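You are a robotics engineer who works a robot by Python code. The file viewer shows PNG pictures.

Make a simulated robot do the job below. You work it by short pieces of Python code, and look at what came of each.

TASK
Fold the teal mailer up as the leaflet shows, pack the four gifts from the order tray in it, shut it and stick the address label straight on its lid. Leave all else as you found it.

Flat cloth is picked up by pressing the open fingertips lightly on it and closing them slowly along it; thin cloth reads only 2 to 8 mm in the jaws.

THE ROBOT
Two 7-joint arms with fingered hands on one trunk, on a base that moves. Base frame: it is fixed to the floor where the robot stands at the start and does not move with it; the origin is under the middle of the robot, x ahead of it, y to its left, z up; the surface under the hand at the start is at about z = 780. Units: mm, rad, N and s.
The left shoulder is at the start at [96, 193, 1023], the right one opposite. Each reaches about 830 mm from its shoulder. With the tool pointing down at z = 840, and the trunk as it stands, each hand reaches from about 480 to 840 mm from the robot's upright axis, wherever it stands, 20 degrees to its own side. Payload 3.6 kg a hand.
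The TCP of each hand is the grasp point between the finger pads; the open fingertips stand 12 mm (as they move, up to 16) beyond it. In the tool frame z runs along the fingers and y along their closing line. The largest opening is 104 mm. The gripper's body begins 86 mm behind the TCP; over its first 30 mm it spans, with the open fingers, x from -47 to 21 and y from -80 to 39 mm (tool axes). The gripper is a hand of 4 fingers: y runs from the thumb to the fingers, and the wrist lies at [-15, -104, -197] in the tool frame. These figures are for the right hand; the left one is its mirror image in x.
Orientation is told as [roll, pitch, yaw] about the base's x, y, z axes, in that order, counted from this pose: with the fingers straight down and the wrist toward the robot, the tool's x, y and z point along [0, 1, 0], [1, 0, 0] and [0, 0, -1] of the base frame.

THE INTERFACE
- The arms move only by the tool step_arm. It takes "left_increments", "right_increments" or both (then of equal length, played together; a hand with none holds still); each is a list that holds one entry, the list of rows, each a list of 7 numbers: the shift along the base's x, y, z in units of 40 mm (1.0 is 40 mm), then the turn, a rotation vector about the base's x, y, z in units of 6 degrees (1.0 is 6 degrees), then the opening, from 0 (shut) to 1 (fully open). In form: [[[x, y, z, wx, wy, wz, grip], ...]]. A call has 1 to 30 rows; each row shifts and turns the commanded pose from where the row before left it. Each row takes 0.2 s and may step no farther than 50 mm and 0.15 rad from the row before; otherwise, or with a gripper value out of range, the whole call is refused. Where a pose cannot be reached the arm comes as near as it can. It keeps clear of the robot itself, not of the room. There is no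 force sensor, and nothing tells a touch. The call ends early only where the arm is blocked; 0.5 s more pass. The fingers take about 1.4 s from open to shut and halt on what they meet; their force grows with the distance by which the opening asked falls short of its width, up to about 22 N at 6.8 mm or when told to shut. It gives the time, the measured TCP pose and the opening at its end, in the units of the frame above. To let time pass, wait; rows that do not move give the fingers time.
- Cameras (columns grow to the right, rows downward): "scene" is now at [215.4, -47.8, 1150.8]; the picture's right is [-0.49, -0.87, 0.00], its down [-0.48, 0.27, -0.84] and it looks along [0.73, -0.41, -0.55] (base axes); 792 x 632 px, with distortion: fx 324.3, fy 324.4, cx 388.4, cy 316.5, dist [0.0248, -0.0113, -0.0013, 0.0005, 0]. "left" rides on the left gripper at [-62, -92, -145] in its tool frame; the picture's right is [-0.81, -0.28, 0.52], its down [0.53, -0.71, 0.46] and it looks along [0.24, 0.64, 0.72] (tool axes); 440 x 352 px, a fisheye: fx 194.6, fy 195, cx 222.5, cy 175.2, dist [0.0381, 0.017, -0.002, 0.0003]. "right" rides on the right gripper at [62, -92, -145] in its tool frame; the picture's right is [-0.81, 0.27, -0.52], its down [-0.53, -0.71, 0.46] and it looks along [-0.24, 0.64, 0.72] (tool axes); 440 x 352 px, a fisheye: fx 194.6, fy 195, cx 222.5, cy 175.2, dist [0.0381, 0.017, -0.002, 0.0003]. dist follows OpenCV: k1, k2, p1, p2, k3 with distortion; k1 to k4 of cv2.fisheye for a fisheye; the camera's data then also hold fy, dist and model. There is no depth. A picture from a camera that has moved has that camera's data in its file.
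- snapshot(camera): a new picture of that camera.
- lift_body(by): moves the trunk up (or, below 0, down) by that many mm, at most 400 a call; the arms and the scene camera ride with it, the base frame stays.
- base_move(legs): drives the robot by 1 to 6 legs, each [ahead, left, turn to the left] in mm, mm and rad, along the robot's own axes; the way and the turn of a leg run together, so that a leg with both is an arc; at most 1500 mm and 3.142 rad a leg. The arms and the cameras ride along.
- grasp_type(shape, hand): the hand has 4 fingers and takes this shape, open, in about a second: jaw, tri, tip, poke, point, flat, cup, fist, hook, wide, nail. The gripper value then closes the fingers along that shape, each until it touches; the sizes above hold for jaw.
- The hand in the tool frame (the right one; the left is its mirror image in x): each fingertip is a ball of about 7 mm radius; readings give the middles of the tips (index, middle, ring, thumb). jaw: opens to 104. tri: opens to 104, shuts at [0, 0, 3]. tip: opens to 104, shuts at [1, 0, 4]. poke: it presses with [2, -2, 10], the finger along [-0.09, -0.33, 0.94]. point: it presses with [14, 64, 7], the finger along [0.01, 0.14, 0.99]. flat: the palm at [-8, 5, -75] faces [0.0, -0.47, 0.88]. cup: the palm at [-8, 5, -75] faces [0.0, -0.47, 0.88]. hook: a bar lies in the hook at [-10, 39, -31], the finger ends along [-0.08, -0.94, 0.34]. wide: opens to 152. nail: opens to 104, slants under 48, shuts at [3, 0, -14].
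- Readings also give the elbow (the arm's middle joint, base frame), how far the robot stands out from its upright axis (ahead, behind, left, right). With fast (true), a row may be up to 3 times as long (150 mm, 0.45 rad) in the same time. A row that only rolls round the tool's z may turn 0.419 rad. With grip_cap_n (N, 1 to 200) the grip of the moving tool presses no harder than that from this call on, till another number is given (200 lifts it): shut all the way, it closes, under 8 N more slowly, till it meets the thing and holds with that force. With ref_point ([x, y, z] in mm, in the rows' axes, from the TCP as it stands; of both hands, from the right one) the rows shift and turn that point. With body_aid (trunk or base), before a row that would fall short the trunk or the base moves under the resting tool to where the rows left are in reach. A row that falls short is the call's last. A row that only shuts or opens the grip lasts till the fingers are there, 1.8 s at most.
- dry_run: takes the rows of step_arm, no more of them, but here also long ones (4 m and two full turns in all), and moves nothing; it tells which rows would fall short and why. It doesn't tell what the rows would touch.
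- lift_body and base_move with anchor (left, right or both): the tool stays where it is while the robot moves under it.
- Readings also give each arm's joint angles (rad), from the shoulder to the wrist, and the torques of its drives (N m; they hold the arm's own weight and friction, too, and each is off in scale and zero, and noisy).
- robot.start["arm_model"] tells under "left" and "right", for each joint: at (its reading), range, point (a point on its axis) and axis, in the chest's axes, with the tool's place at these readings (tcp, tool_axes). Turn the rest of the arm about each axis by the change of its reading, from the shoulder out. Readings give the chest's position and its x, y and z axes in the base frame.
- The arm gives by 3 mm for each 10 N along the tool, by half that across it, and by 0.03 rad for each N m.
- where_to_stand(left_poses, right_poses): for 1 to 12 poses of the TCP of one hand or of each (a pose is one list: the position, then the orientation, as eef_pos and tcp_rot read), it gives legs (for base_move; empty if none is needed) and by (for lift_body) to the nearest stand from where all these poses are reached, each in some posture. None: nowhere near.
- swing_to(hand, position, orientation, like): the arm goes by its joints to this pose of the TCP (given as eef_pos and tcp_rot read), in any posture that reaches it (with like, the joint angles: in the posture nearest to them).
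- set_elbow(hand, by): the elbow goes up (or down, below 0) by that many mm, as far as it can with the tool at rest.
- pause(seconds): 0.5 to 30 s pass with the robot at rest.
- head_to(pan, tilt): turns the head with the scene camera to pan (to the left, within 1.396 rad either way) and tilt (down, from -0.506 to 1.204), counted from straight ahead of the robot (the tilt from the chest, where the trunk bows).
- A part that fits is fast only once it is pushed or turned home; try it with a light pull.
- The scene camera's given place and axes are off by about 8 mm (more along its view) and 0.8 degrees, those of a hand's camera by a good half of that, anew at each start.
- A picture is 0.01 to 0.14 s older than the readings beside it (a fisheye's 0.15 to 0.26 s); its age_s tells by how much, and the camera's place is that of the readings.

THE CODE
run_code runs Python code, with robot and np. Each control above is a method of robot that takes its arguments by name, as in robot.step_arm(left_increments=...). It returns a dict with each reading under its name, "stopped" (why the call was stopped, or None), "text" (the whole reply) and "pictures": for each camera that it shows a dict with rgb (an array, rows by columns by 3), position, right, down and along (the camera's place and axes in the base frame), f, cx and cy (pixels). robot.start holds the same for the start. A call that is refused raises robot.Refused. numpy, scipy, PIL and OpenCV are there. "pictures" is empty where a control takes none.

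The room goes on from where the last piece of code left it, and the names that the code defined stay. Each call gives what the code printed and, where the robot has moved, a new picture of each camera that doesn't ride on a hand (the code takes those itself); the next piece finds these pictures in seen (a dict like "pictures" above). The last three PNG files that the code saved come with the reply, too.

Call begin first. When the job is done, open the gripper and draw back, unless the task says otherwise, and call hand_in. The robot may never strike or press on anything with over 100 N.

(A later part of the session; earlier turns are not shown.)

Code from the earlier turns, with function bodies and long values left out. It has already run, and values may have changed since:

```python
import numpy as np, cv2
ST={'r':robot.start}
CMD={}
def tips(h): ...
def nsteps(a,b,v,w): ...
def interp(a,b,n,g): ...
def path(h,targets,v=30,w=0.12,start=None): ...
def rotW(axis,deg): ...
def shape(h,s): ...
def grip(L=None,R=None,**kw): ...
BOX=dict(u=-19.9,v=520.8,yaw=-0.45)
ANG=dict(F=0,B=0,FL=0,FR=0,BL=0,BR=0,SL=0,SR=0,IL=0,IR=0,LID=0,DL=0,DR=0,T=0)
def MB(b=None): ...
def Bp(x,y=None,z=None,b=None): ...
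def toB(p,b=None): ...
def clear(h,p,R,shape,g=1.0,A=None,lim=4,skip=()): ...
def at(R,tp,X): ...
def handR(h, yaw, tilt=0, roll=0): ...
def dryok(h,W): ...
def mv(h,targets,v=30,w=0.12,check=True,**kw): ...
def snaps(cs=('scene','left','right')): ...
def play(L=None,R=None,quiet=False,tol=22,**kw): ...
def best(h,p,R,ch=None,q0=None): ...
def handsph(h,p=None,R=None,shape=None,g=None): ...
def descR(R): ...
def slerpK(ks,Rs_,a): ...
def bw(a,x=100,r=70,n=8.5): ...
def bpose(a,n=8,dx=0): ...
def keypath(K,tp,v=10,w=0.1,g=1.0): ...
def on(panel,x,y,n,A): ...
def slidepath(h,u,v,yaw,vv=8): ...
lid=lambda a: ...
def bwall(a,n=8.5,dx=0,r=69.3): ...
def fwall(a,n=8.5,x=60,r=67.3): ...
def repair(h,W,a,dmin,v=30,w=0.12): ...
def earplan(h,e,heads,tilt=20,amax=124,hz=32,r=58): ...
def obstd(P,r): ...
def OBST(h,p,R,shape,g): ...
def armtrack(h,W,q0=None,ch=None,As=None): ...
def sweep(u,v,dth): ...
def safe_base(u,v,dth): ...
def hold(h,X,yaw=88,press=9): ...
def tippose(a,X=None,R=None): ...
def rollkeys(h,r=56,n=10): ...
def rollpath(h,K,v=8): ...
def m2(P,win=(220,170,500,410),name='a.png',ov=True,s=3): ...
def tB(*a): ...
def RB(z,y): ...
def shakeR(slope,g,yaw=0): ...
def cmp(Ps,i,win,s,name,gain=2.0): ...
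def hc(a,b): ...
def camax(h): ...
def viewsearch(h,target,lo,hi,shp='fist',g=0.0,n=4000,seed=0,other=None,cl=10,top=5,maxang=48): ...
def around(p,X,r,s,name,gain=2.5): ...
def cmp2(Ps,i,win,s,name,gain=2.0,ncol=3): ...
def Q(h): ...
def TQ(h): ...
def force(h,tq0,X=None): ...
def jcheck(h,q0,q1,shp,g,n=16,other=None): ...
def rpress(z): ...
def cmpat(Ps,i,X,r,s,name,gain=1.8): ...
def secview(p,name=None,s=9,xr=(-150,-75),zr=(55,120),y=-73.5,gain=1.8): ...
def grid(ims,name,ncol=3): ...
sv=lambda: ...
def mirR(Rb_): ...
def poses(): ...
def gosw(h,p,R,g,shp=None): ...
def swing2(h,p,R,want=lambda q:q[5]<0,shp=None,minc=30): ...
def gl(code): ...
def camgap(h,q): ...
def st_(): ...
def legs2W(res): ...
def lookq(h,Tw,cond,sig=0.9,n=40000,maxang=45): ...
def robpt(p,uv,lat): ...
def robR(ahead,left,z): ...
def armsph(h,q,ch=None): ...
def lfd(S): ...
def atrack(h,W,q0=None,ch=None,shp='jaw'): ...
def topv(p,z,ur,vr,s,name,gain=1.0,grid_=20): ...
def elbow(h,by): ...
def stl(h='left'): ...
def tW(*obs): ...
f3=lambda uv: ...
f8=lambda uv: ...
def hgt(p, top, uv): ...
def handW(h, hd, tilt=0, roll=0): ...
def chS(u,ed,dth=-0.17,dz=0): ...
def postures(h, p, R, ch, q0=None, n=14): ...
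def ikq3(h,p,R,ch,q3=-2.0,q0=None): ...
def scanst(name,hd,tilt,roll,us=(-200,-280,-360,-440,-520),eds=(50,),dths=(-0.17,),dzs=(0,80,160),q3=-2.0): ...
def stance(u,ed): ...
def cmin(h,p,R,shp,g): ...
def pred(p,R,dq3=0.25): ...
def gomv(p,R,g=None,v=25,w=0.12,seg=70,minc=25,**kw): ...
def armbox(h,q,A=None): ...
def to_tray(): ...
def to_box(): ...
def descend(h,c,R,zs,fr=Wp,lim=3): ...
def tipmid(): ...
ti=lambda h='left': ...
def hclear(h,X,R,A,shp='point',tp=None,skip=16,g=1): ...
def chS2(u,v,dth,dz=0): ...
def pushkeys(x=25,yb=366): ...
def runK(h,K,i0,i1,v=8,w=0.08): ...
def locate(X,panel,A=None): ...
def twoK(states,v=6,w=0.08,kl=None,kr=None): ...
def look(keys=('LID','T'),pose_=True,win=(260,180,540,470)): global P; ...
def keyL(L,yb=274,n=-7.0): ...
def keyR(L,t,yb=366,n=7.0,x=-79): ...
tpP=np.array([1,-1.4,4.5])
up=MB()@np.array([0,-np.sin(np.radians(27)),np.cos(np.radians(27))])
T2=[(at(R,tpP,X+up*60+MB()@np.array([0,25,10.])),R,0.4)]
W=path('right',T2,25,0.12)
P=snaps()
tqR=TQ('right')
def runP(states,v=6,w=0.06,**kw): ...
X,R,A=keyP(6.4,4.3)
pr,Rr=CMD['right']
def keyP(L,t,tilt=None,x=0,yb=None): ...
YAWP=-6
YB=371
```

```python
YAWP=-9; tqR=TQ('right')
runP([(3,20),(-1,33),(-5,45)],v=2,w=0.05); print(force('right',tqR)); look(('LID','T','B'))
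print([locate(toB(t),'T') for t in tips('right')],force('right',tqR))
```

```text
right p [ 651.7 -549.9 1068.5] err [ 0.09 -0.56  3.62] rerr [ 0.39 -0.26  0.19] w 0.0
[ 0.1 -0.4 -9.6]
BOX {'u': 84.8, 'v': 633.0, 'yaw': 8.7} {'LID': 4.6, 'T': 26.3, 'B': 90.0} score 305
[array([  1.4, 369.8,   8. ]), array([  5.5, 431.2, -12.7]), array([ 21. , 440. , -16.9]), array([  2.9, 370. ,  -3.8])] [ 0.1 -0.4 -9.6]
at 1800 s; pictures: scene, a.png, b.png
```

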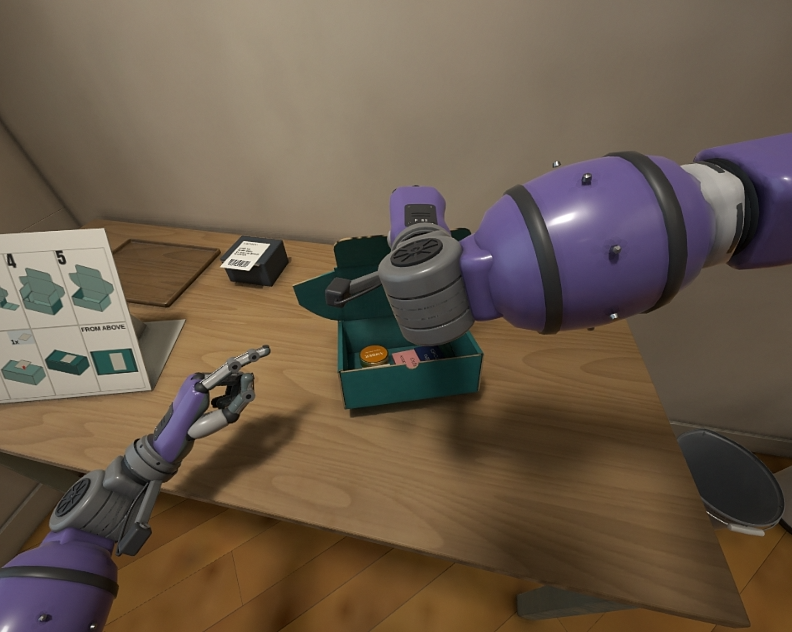

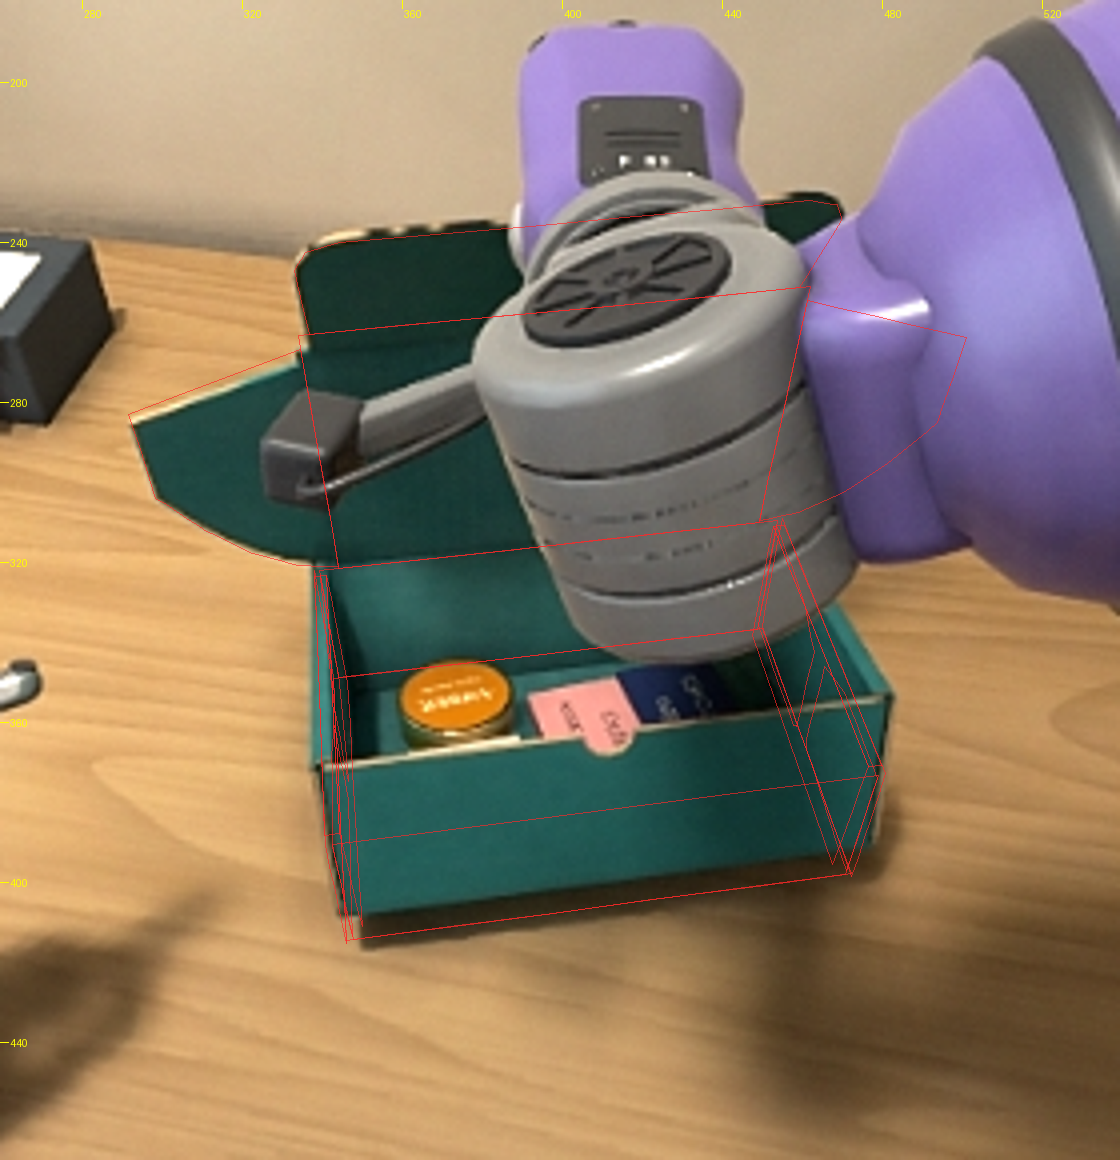

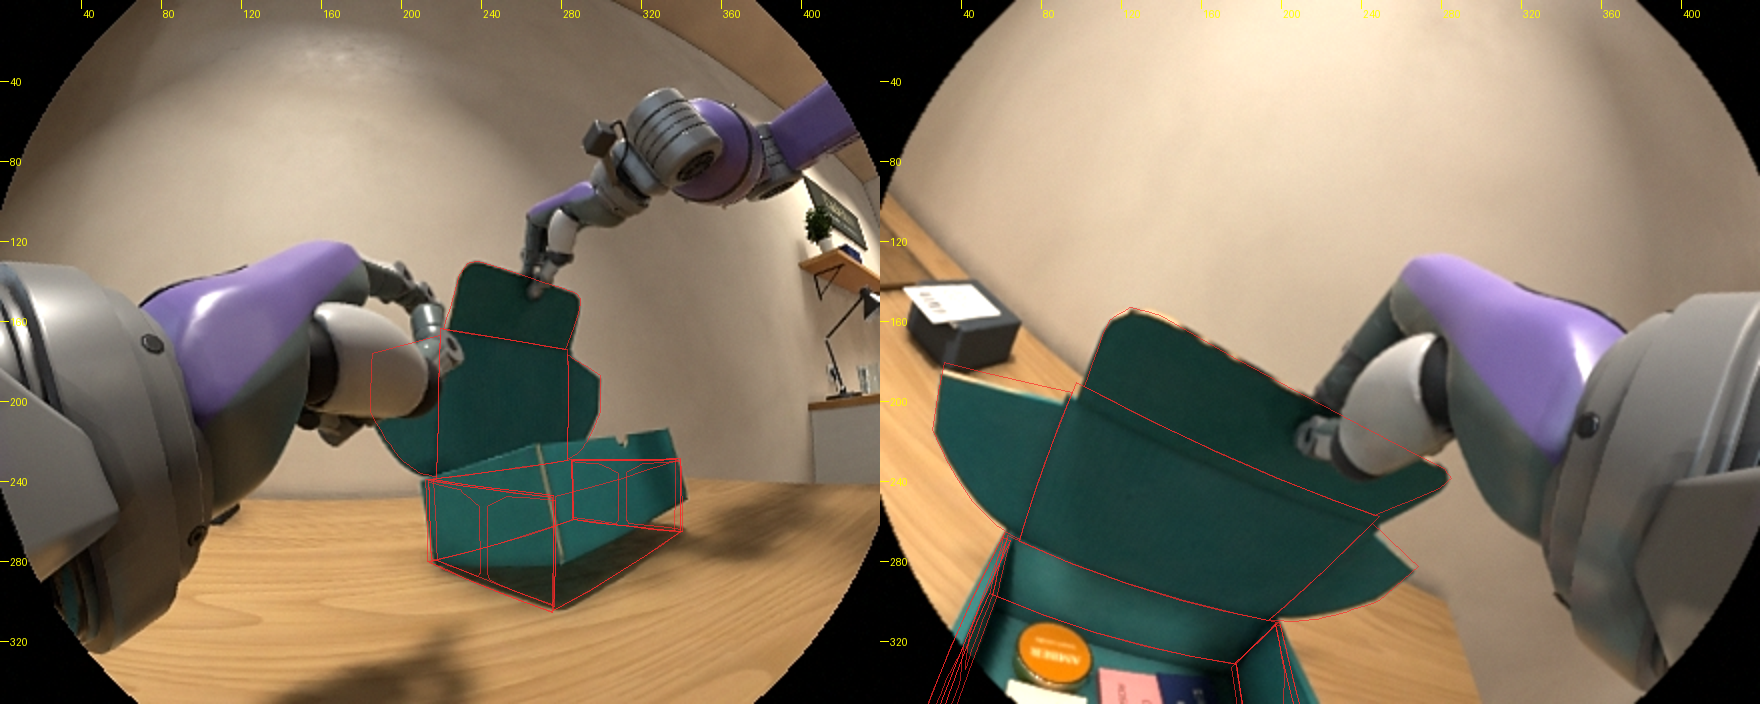

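```python
BOX.update(u=88.0,v=618.0,yaw=8.2)
runP([(-1,33),(3,20),(6,10)],v=1.5,w=0.04); print(force('right',tqR)); look(('LID','T'))
print([locate(toB(t),'T') for t in tips('right')],force('right',tqR))
```

```text
right p [ 646.4 -550.  1077.1] err [-0.71 -0.66  0.26] rerr [-0.24 -0.05 -0.07] w 0.0
[-2.1  1.4 -2.9]
BOX {'u': 87.6, 'v': 620.1, 'yaw': 8.8} {'LID': 8.6, 'T': 5.0} score 689
[array([ -0. , 372.2,   7.4]), array([  8. , 434.9,  -4.8]), array([ 23.8, 443.4,  -8.5]), array([  1.4, 373.3,  -4.2])] [-2.1  1.4 -2.9]
at 1803 s; pictures: scene, a.png, b.png
```

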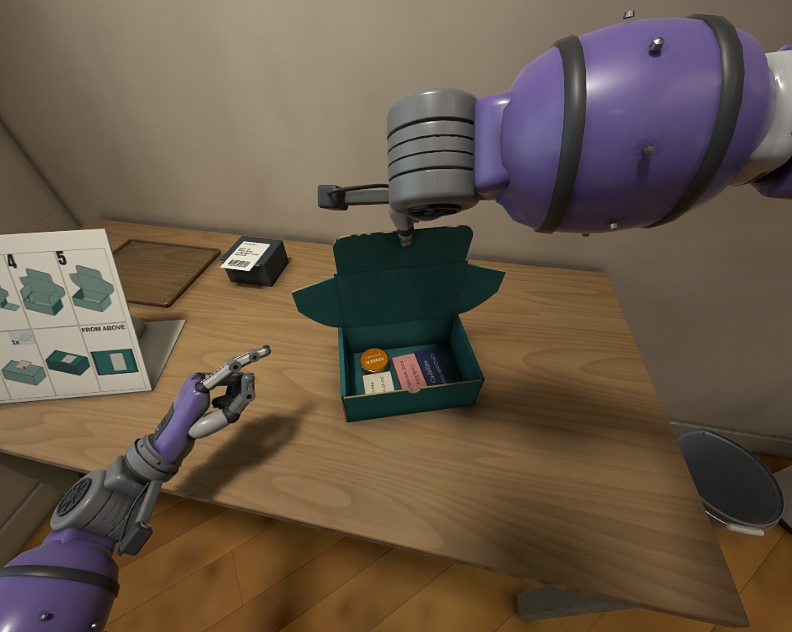

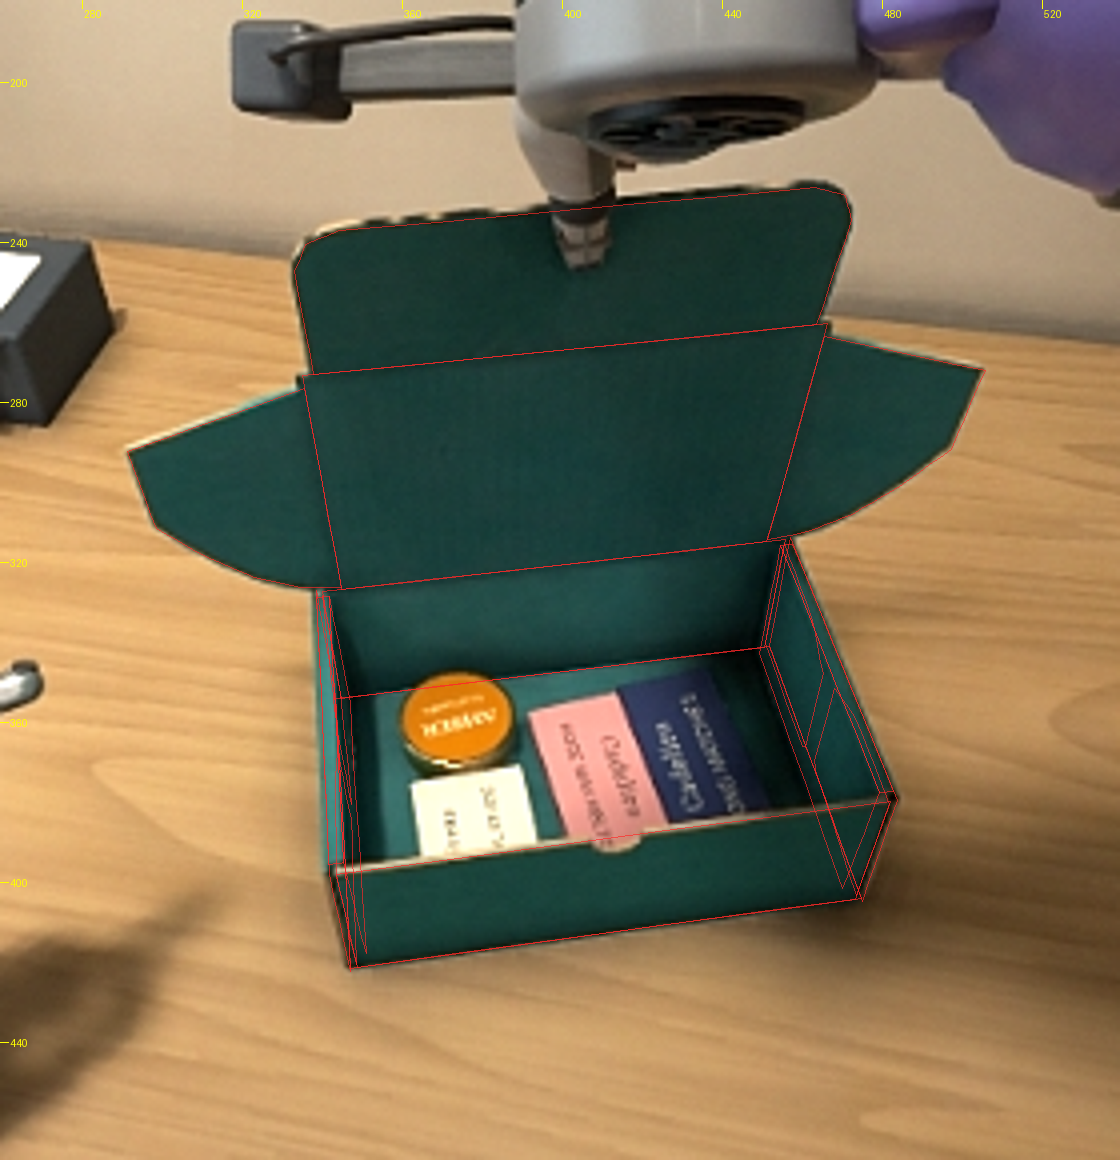

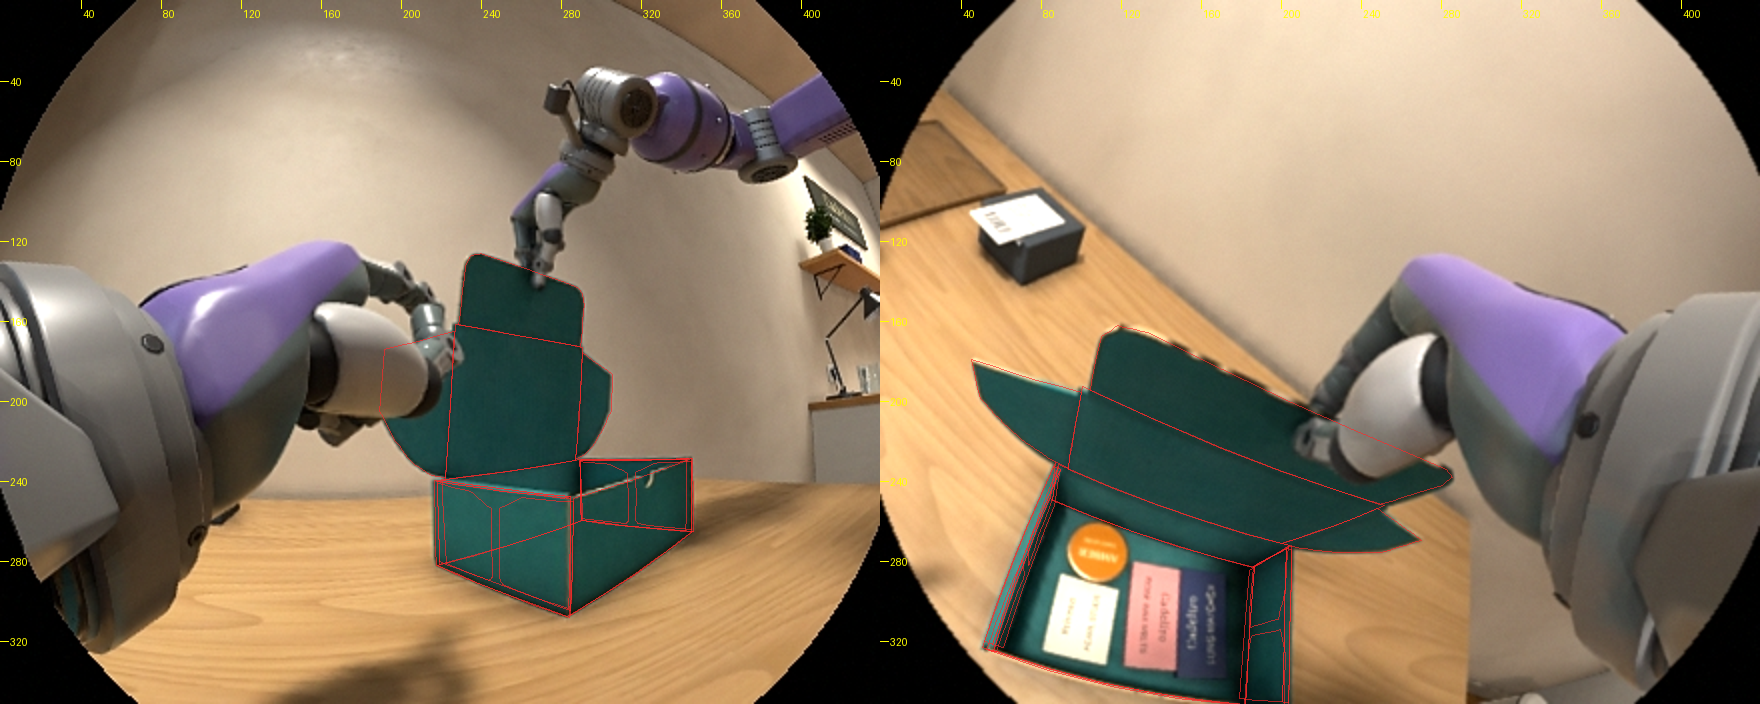

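```python
RH=handR('left',90,12); XH=Bp((-114.5,-33,72))
SH=handsph('left',XH,RH,'jaw',0.1)
print(clear('left',XH,RH,'jaw',0.35,lim=15), best('left',XH,RH))
for s in [(8.6,5),(-3,30),(-12,50),(-14,70),(-13,90),(-10,110)]:
    X,R,A=keyP(*s); p=at(R,tpP,X); b=best('right',p,R)
    print(s,round(hc(SH,handsph('right',p,R,'tip',0))),round(hc(SH,armsph('right',b[0][1]))),b[0][0],b[1],armbox('right',b[0][1],A),{k:v for k,v in clear('left',XH,RH,'jaw',0.1,A=A,lim=40).items() if k in('T','DL','LID')})
shape('left','jaw')
T1=[(XH+[0,0,70]+MB()@np.array([-60,-20,0.]),RH,0.4),(XH+[0,0,45],RH,0.4)]
W=path('left',T1,25,0.12); print(dryok('left',W)[:200],[cmin('left',w[0],w[1],'jaw',w[2])[0] for w in W],armtrack('left',W))
```

```text
{'SL': ('thumb_tip', 13.4), 'IL': ('ring_tip', 14.2)} ((np.float64(0.0), array([ 1.24,  0.77, -1.14,  1.54,  1.79, -0.88, -1.05]), array([-321.42,  324.89,  293.21])), 0.97)
(8.6, 5) 160 239 0.0 0.44 (158, 'T') {'DL': ('flange', 39.6)}
(-3, 30) 156 215 0.0 0.44 (158, 'T') {}
(-12, 50) 132 188 0.0 0.57 (157, 'T') {}
(-14, 70) 98 133 0.0 0.57 (155, 'F') {}
(-13, 90) 57 100 0.0 0.57 (106, 'F') {}
(-10, 110) 38 87 0.0 0.58 (50, 'F') {}
every row is in reach [30, 30, 30, 30, 30, 30, 30, 30, 30, 30, 30, 30, 30, 26] {'err': 0.0, 'margin': 0.61, 'q6': 1.34, 'forearm': (74, 0, 'table'), 'leaflet': 196, 'q': array([ 1.01,  0.63, -0.64,  1.63,  1.51, -1.23, -0.92])}
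at 1804 s; pictures: scene
```

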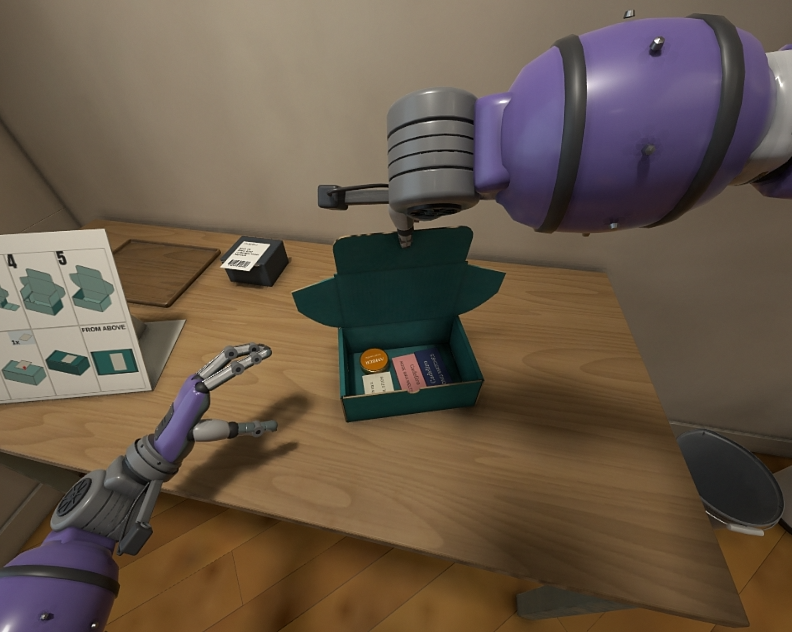

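```python
mv('left',T1,v=25); stl()
XH=Bp((-114.5,-33,68))
mv('left',[(XH,RH,0.35)],v=8); print([toB(t).round(1) for t in tips('left')])
mid=(toB(tips('left')[0])[0]+toB(tips('left')[1])[0])/4+toB(tips('left')[3])[0]/2; print(mid)
XH=XH+MB()[:,0]*(-114.5-mid); mv('left',[(XH,RH,0.35)],v=5,quiet=True)
grip(L=0.0,grip_cap_n=9); tqL=TQ('left'); print([toB(t).round(1) for t in tips('left')],ST['r']['left_width'],ST['r']['right_width'])
mv('left',[(XH-[0,0,4],RH,0.0)],v=2,check=False); print(force('left',tqL))
look(('LID','T','SL'))
```

```text
left p [ 578.3 -430.2  898.3] err [-0.67 -1.12  1.3 ] rerr [ 0.31 -0.07 -0.2 ] w 42.1
  elbow [-301.  313.  254.] [ 1.05  0.67 -0.72  1.64  1.55 -1.18 -0.9 ] leaf arm 242 hand 245 cam 24 tcp [-19.2 569.5 118.3]
left p [ 577.1 -430.2  849.9] err [-1.87 -1.12  1.9 ] rerr [ 0.14 -0.06 -0.08] w 37.0
[array([-88.5, -40.6,  71.8]), array([-87.4, -24.2,  70.6]), array([-88.7,  -7.2,  75.3]), array([-137.3,  -35.4,   61.7])]
-112.60183734172395
left p [ 576.4 -428.1  849.6] err [-2.68 -0.91  1.6 ] rerr [ 0.31 -0.07 -0.2 ] w 5.6
[array([-107.4,  -42.2,   67.4]), array([-106.5,  -25.5,   68.5]), array([-106.8,   -7.8,   71.4]), array([-127. ,  -35. ,   63.7])] 5.6 0.0
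left p [ 576.8 -429.3  848.3] err [-2.28 -2.11  4.3 ] rerr [ 0.12 -0.29 -0.09] w 5.6
[ 1.4  2.2 -8.6]
BOX {'u': 86.9, 'v': 620.5, 'yaw': 8.6} {'LID': 9.2, 'T': 4.1, 'SL': 89.2} score 567
at 1815 s; pictures: scene, a.png, b.png
```

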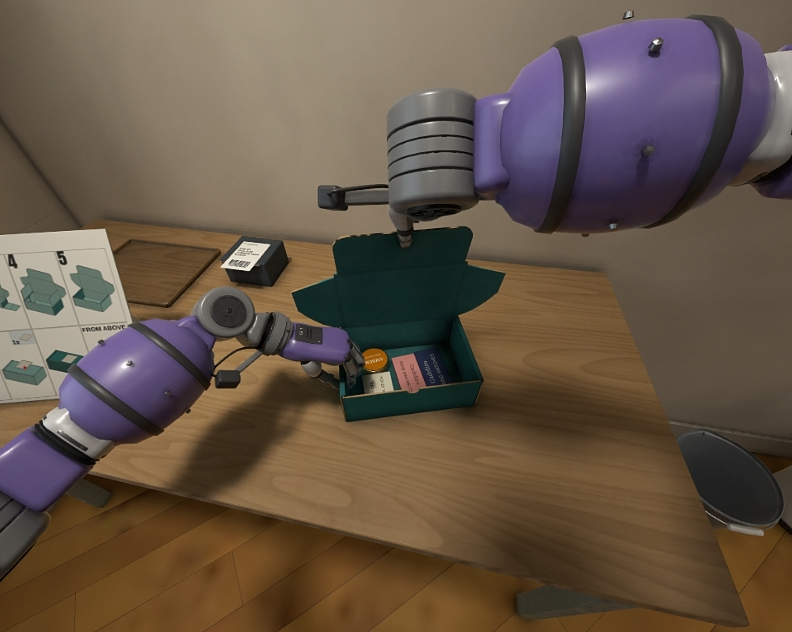

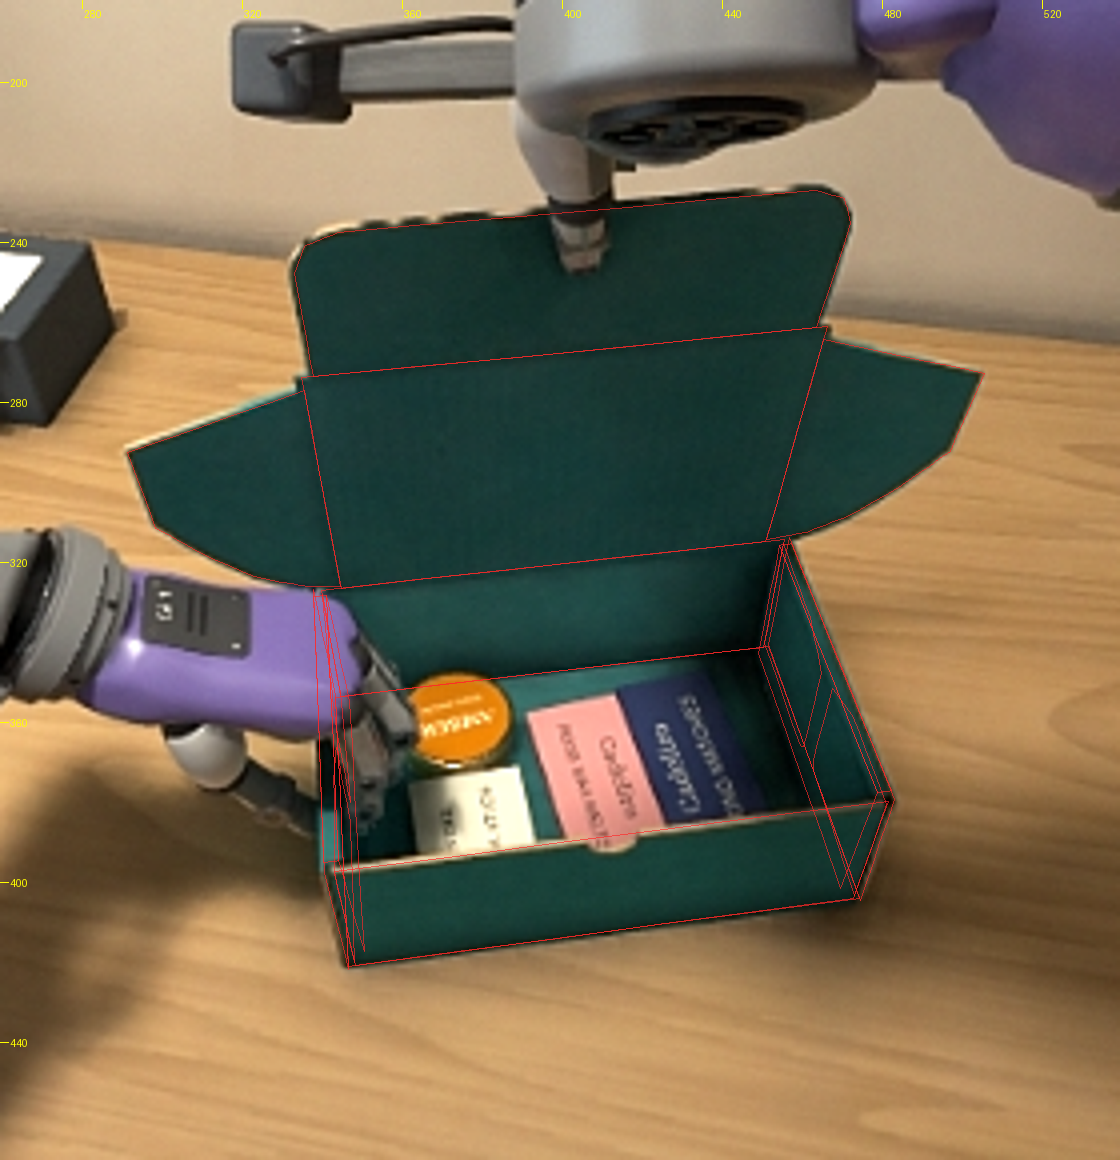

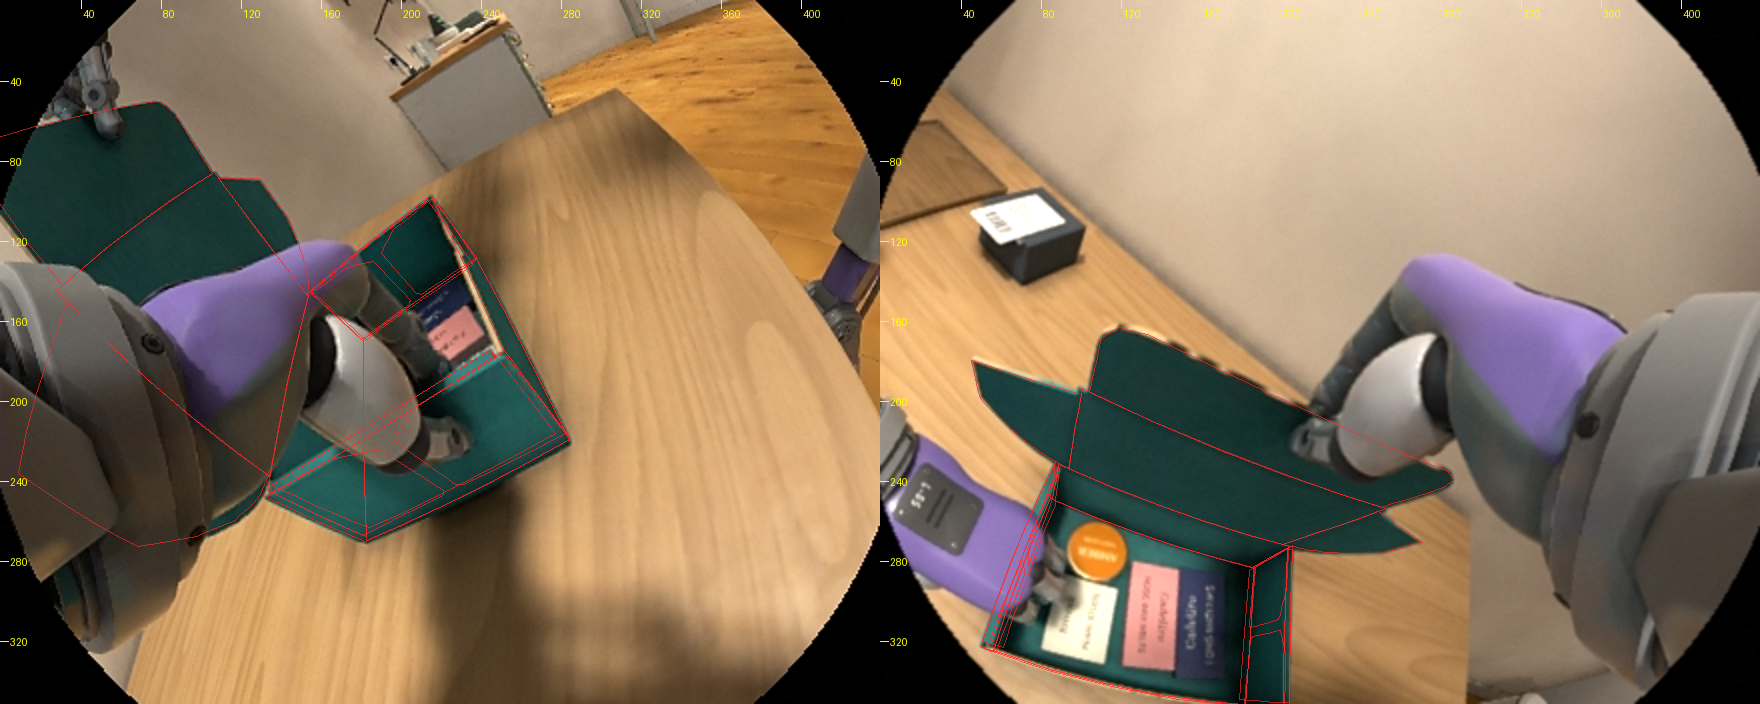

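```python
ANG['SL']=90; tqR=TQ('right')
runP([(4,22),(-3,36)],v=2,w=0.05); print(force('right',tqR)); look(('LID','T','B'),pose_=False)
print([locate(toB(t),'T') for t in tips('right')],force('right',tqR))
```

```text
right p [ 653.3 -550.7 1074. ] err [-2.36 -2.05  4.16] rerr [0.17 0.08 0.16] w 0.0
[ 0.3 -0.5 -7.3]
BOX {'u': 86.9, 'v': 620.5, 'yaw': 8.6} {'LID': 2.6, 'T': 17.6, 'B': 90.0} score 407
[array([  2.7, 370.9,   6.2]), array([  7. , 431. , -17.3]), array([ 22.6, 439.3, -22.1]), array([  1.3, 370.6,  -5.2])] [ 0.3 -0.5 -7.3]
at 1818 s; pictures: scene, a.png, b.png
```

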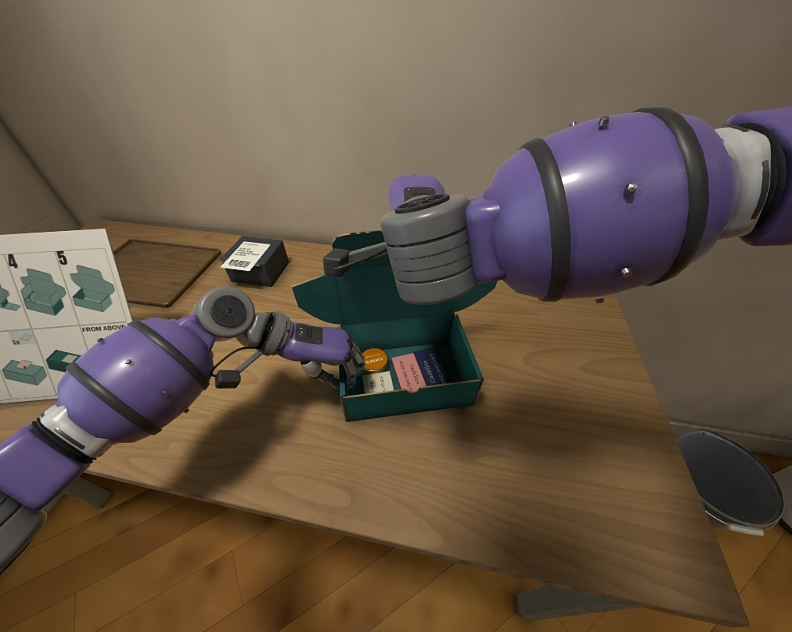

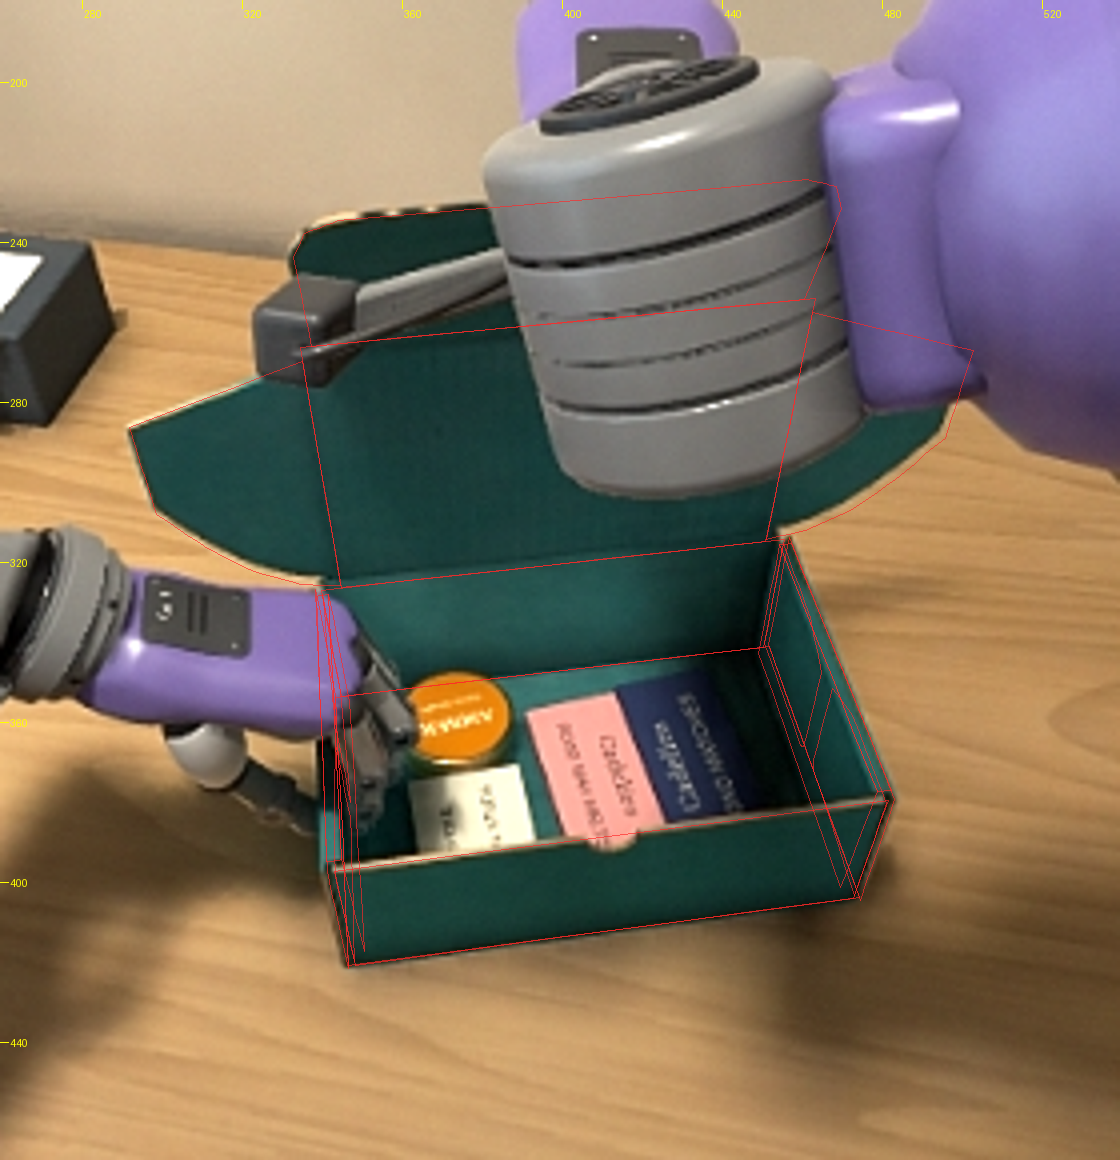

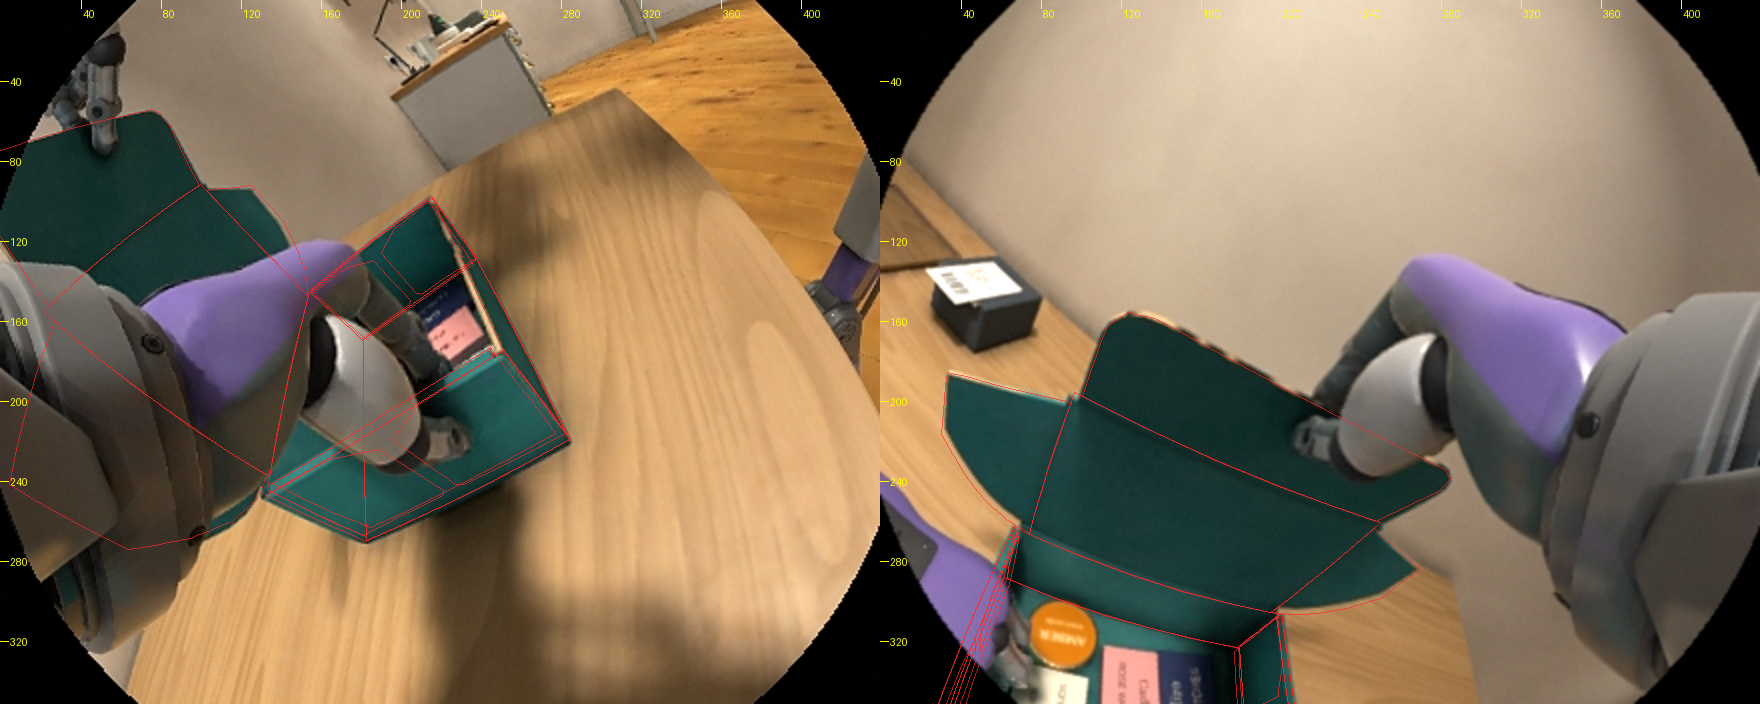

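```python
runP([(-12,38),(-20,50),(-22,65)],v=3,w=0.05); print(force('right',tqR)); ANG['T']=58; look(('LID','T','B'),pose_=False)
print([locate(toB(t),'T') for t in tips('right')],force('right',tqR))
```

```text
right p [ 694.  -551.6 1057.5] err [-0.78 -0.64  5.17] rerr [ 0.22 -0.73  0.02] w 0.0
[ 1.1 -4.4 -6.2]
BOX {'u': 86.9, 'v': 620.5, 'yaw': 8.6} {'LID': -20.6, 'T': 58.0, 'B': 90.0} score 364
[array([  1.3, 373. ,   5.7]), array([  4.1, 435.7, -11.1]), array([ 19.6, 444.8, -14.7]), array([ -0.2, 374.2,  -6. ])] [ 1.1 -4.4 -6.2]
at 1823 s; pictures: scene, a.png, b.png
```

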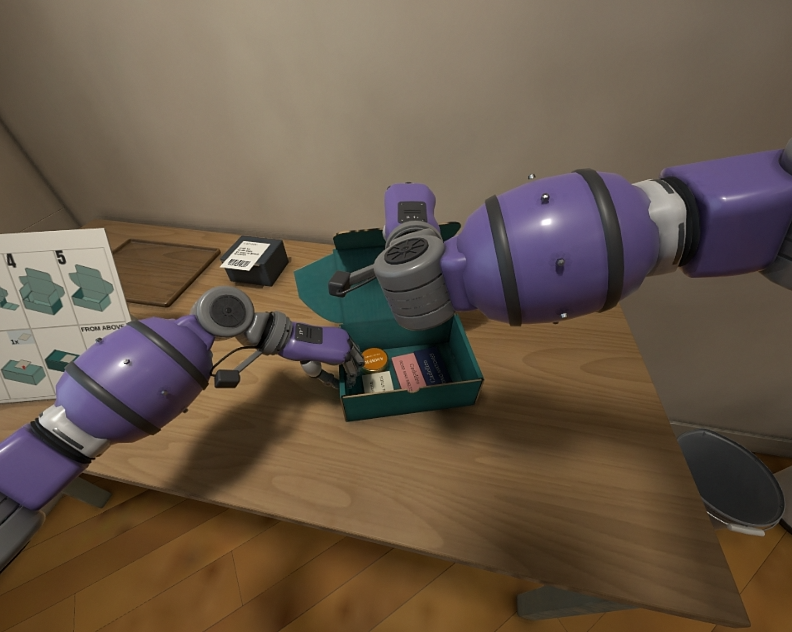

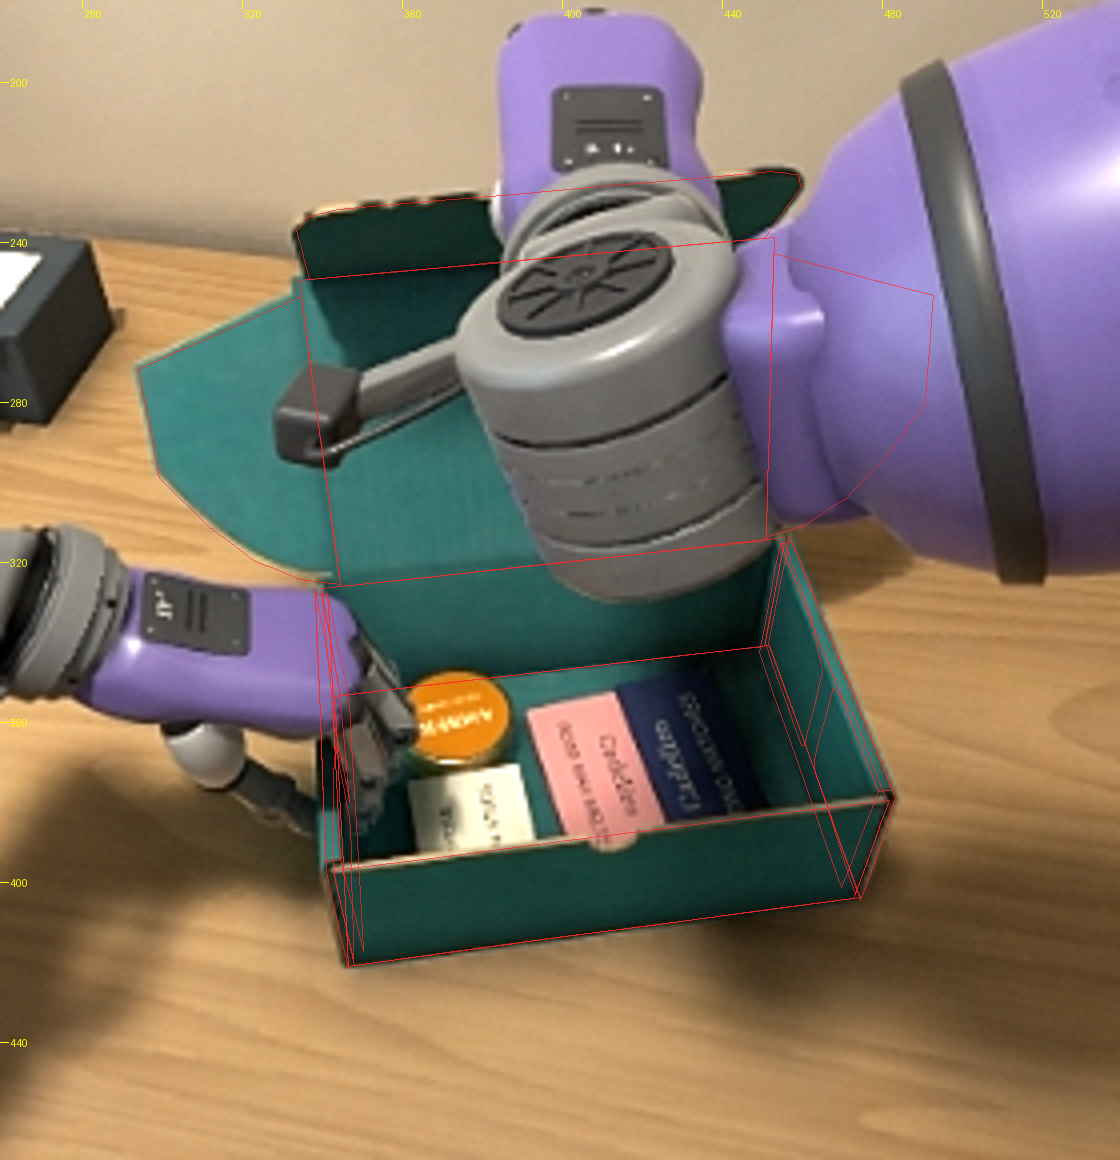

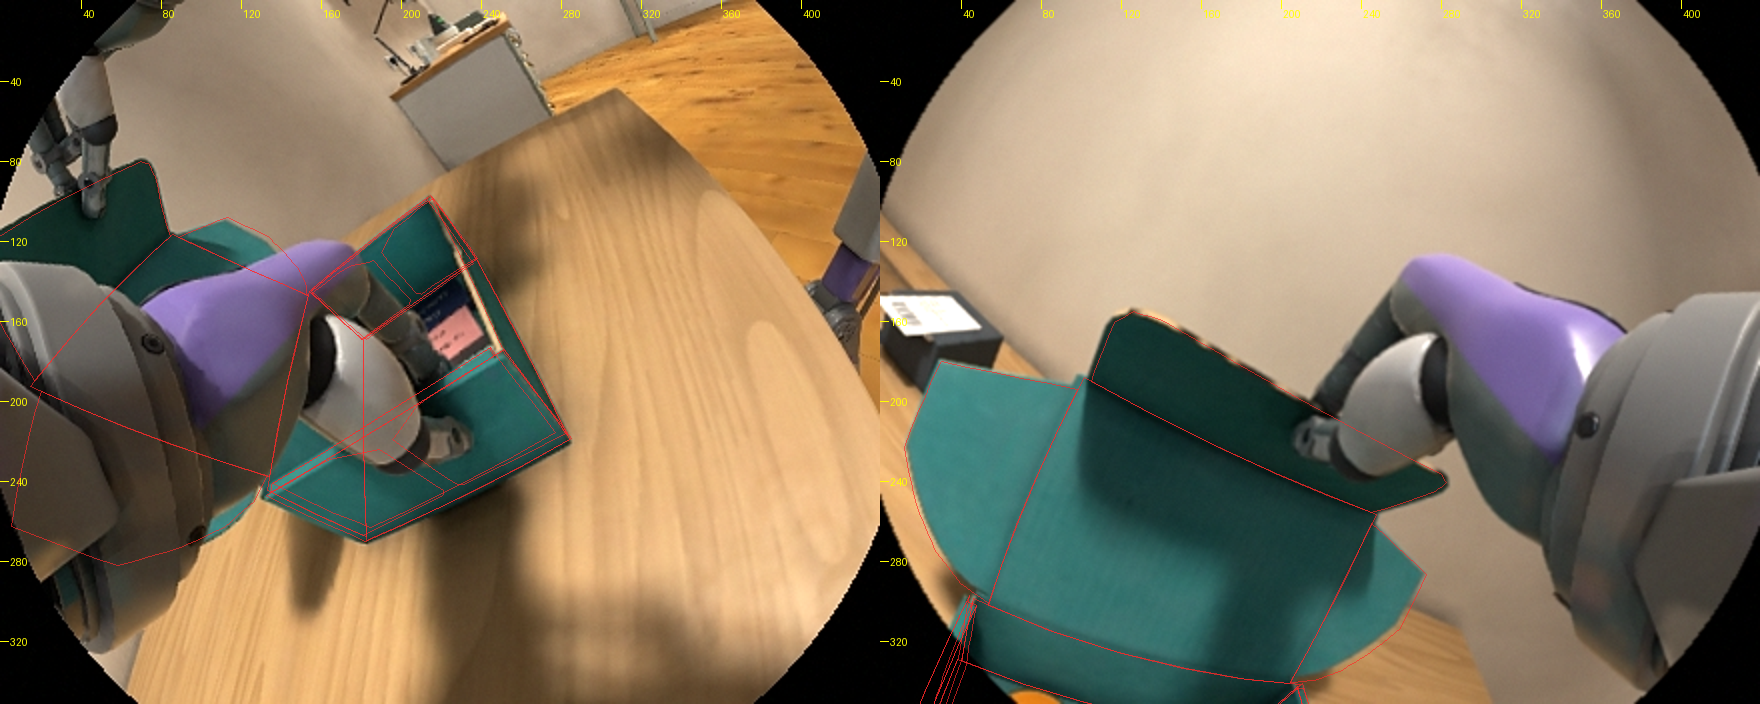

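```python
runP([(-21,85),(-16,100),(-10,110)],v=5,w=0.06); print(force('right',tqR)); ANG['T']=105; look(('LID','T','B'),pose_=False)
print([locate(toB(t),'T') for t in tips('right')],force('right',tqR),hc(handsph('left'),handsph('right')),armbox('right',Q('right')))
```

```text
right p [ 642.7 -547.9 1006.9] err [-1.45 -0.44  3.25] rerr [ 0.15 -0.44 -0.01] w 0.0
[-2.7 -9.3 -3.8]
BOX {'u': 86.9, 'v': 620.5, 'yaw': 8.6} {'LID': -10.0, 'T': 107.9, 'B': 90.0} score 294
[array([ -0.4, 370.9,   6.8]), array([  0.9, 435.1,  14.2]), array([ 15.9, 445.3,  15.6]), array([ -1.4, 374.6,  -5. ])] [-2.7 -9.3 -3.8] 36.62970850960684 (50, 'F')
at 1827 s; pictures: scene, a.png, b.png
```

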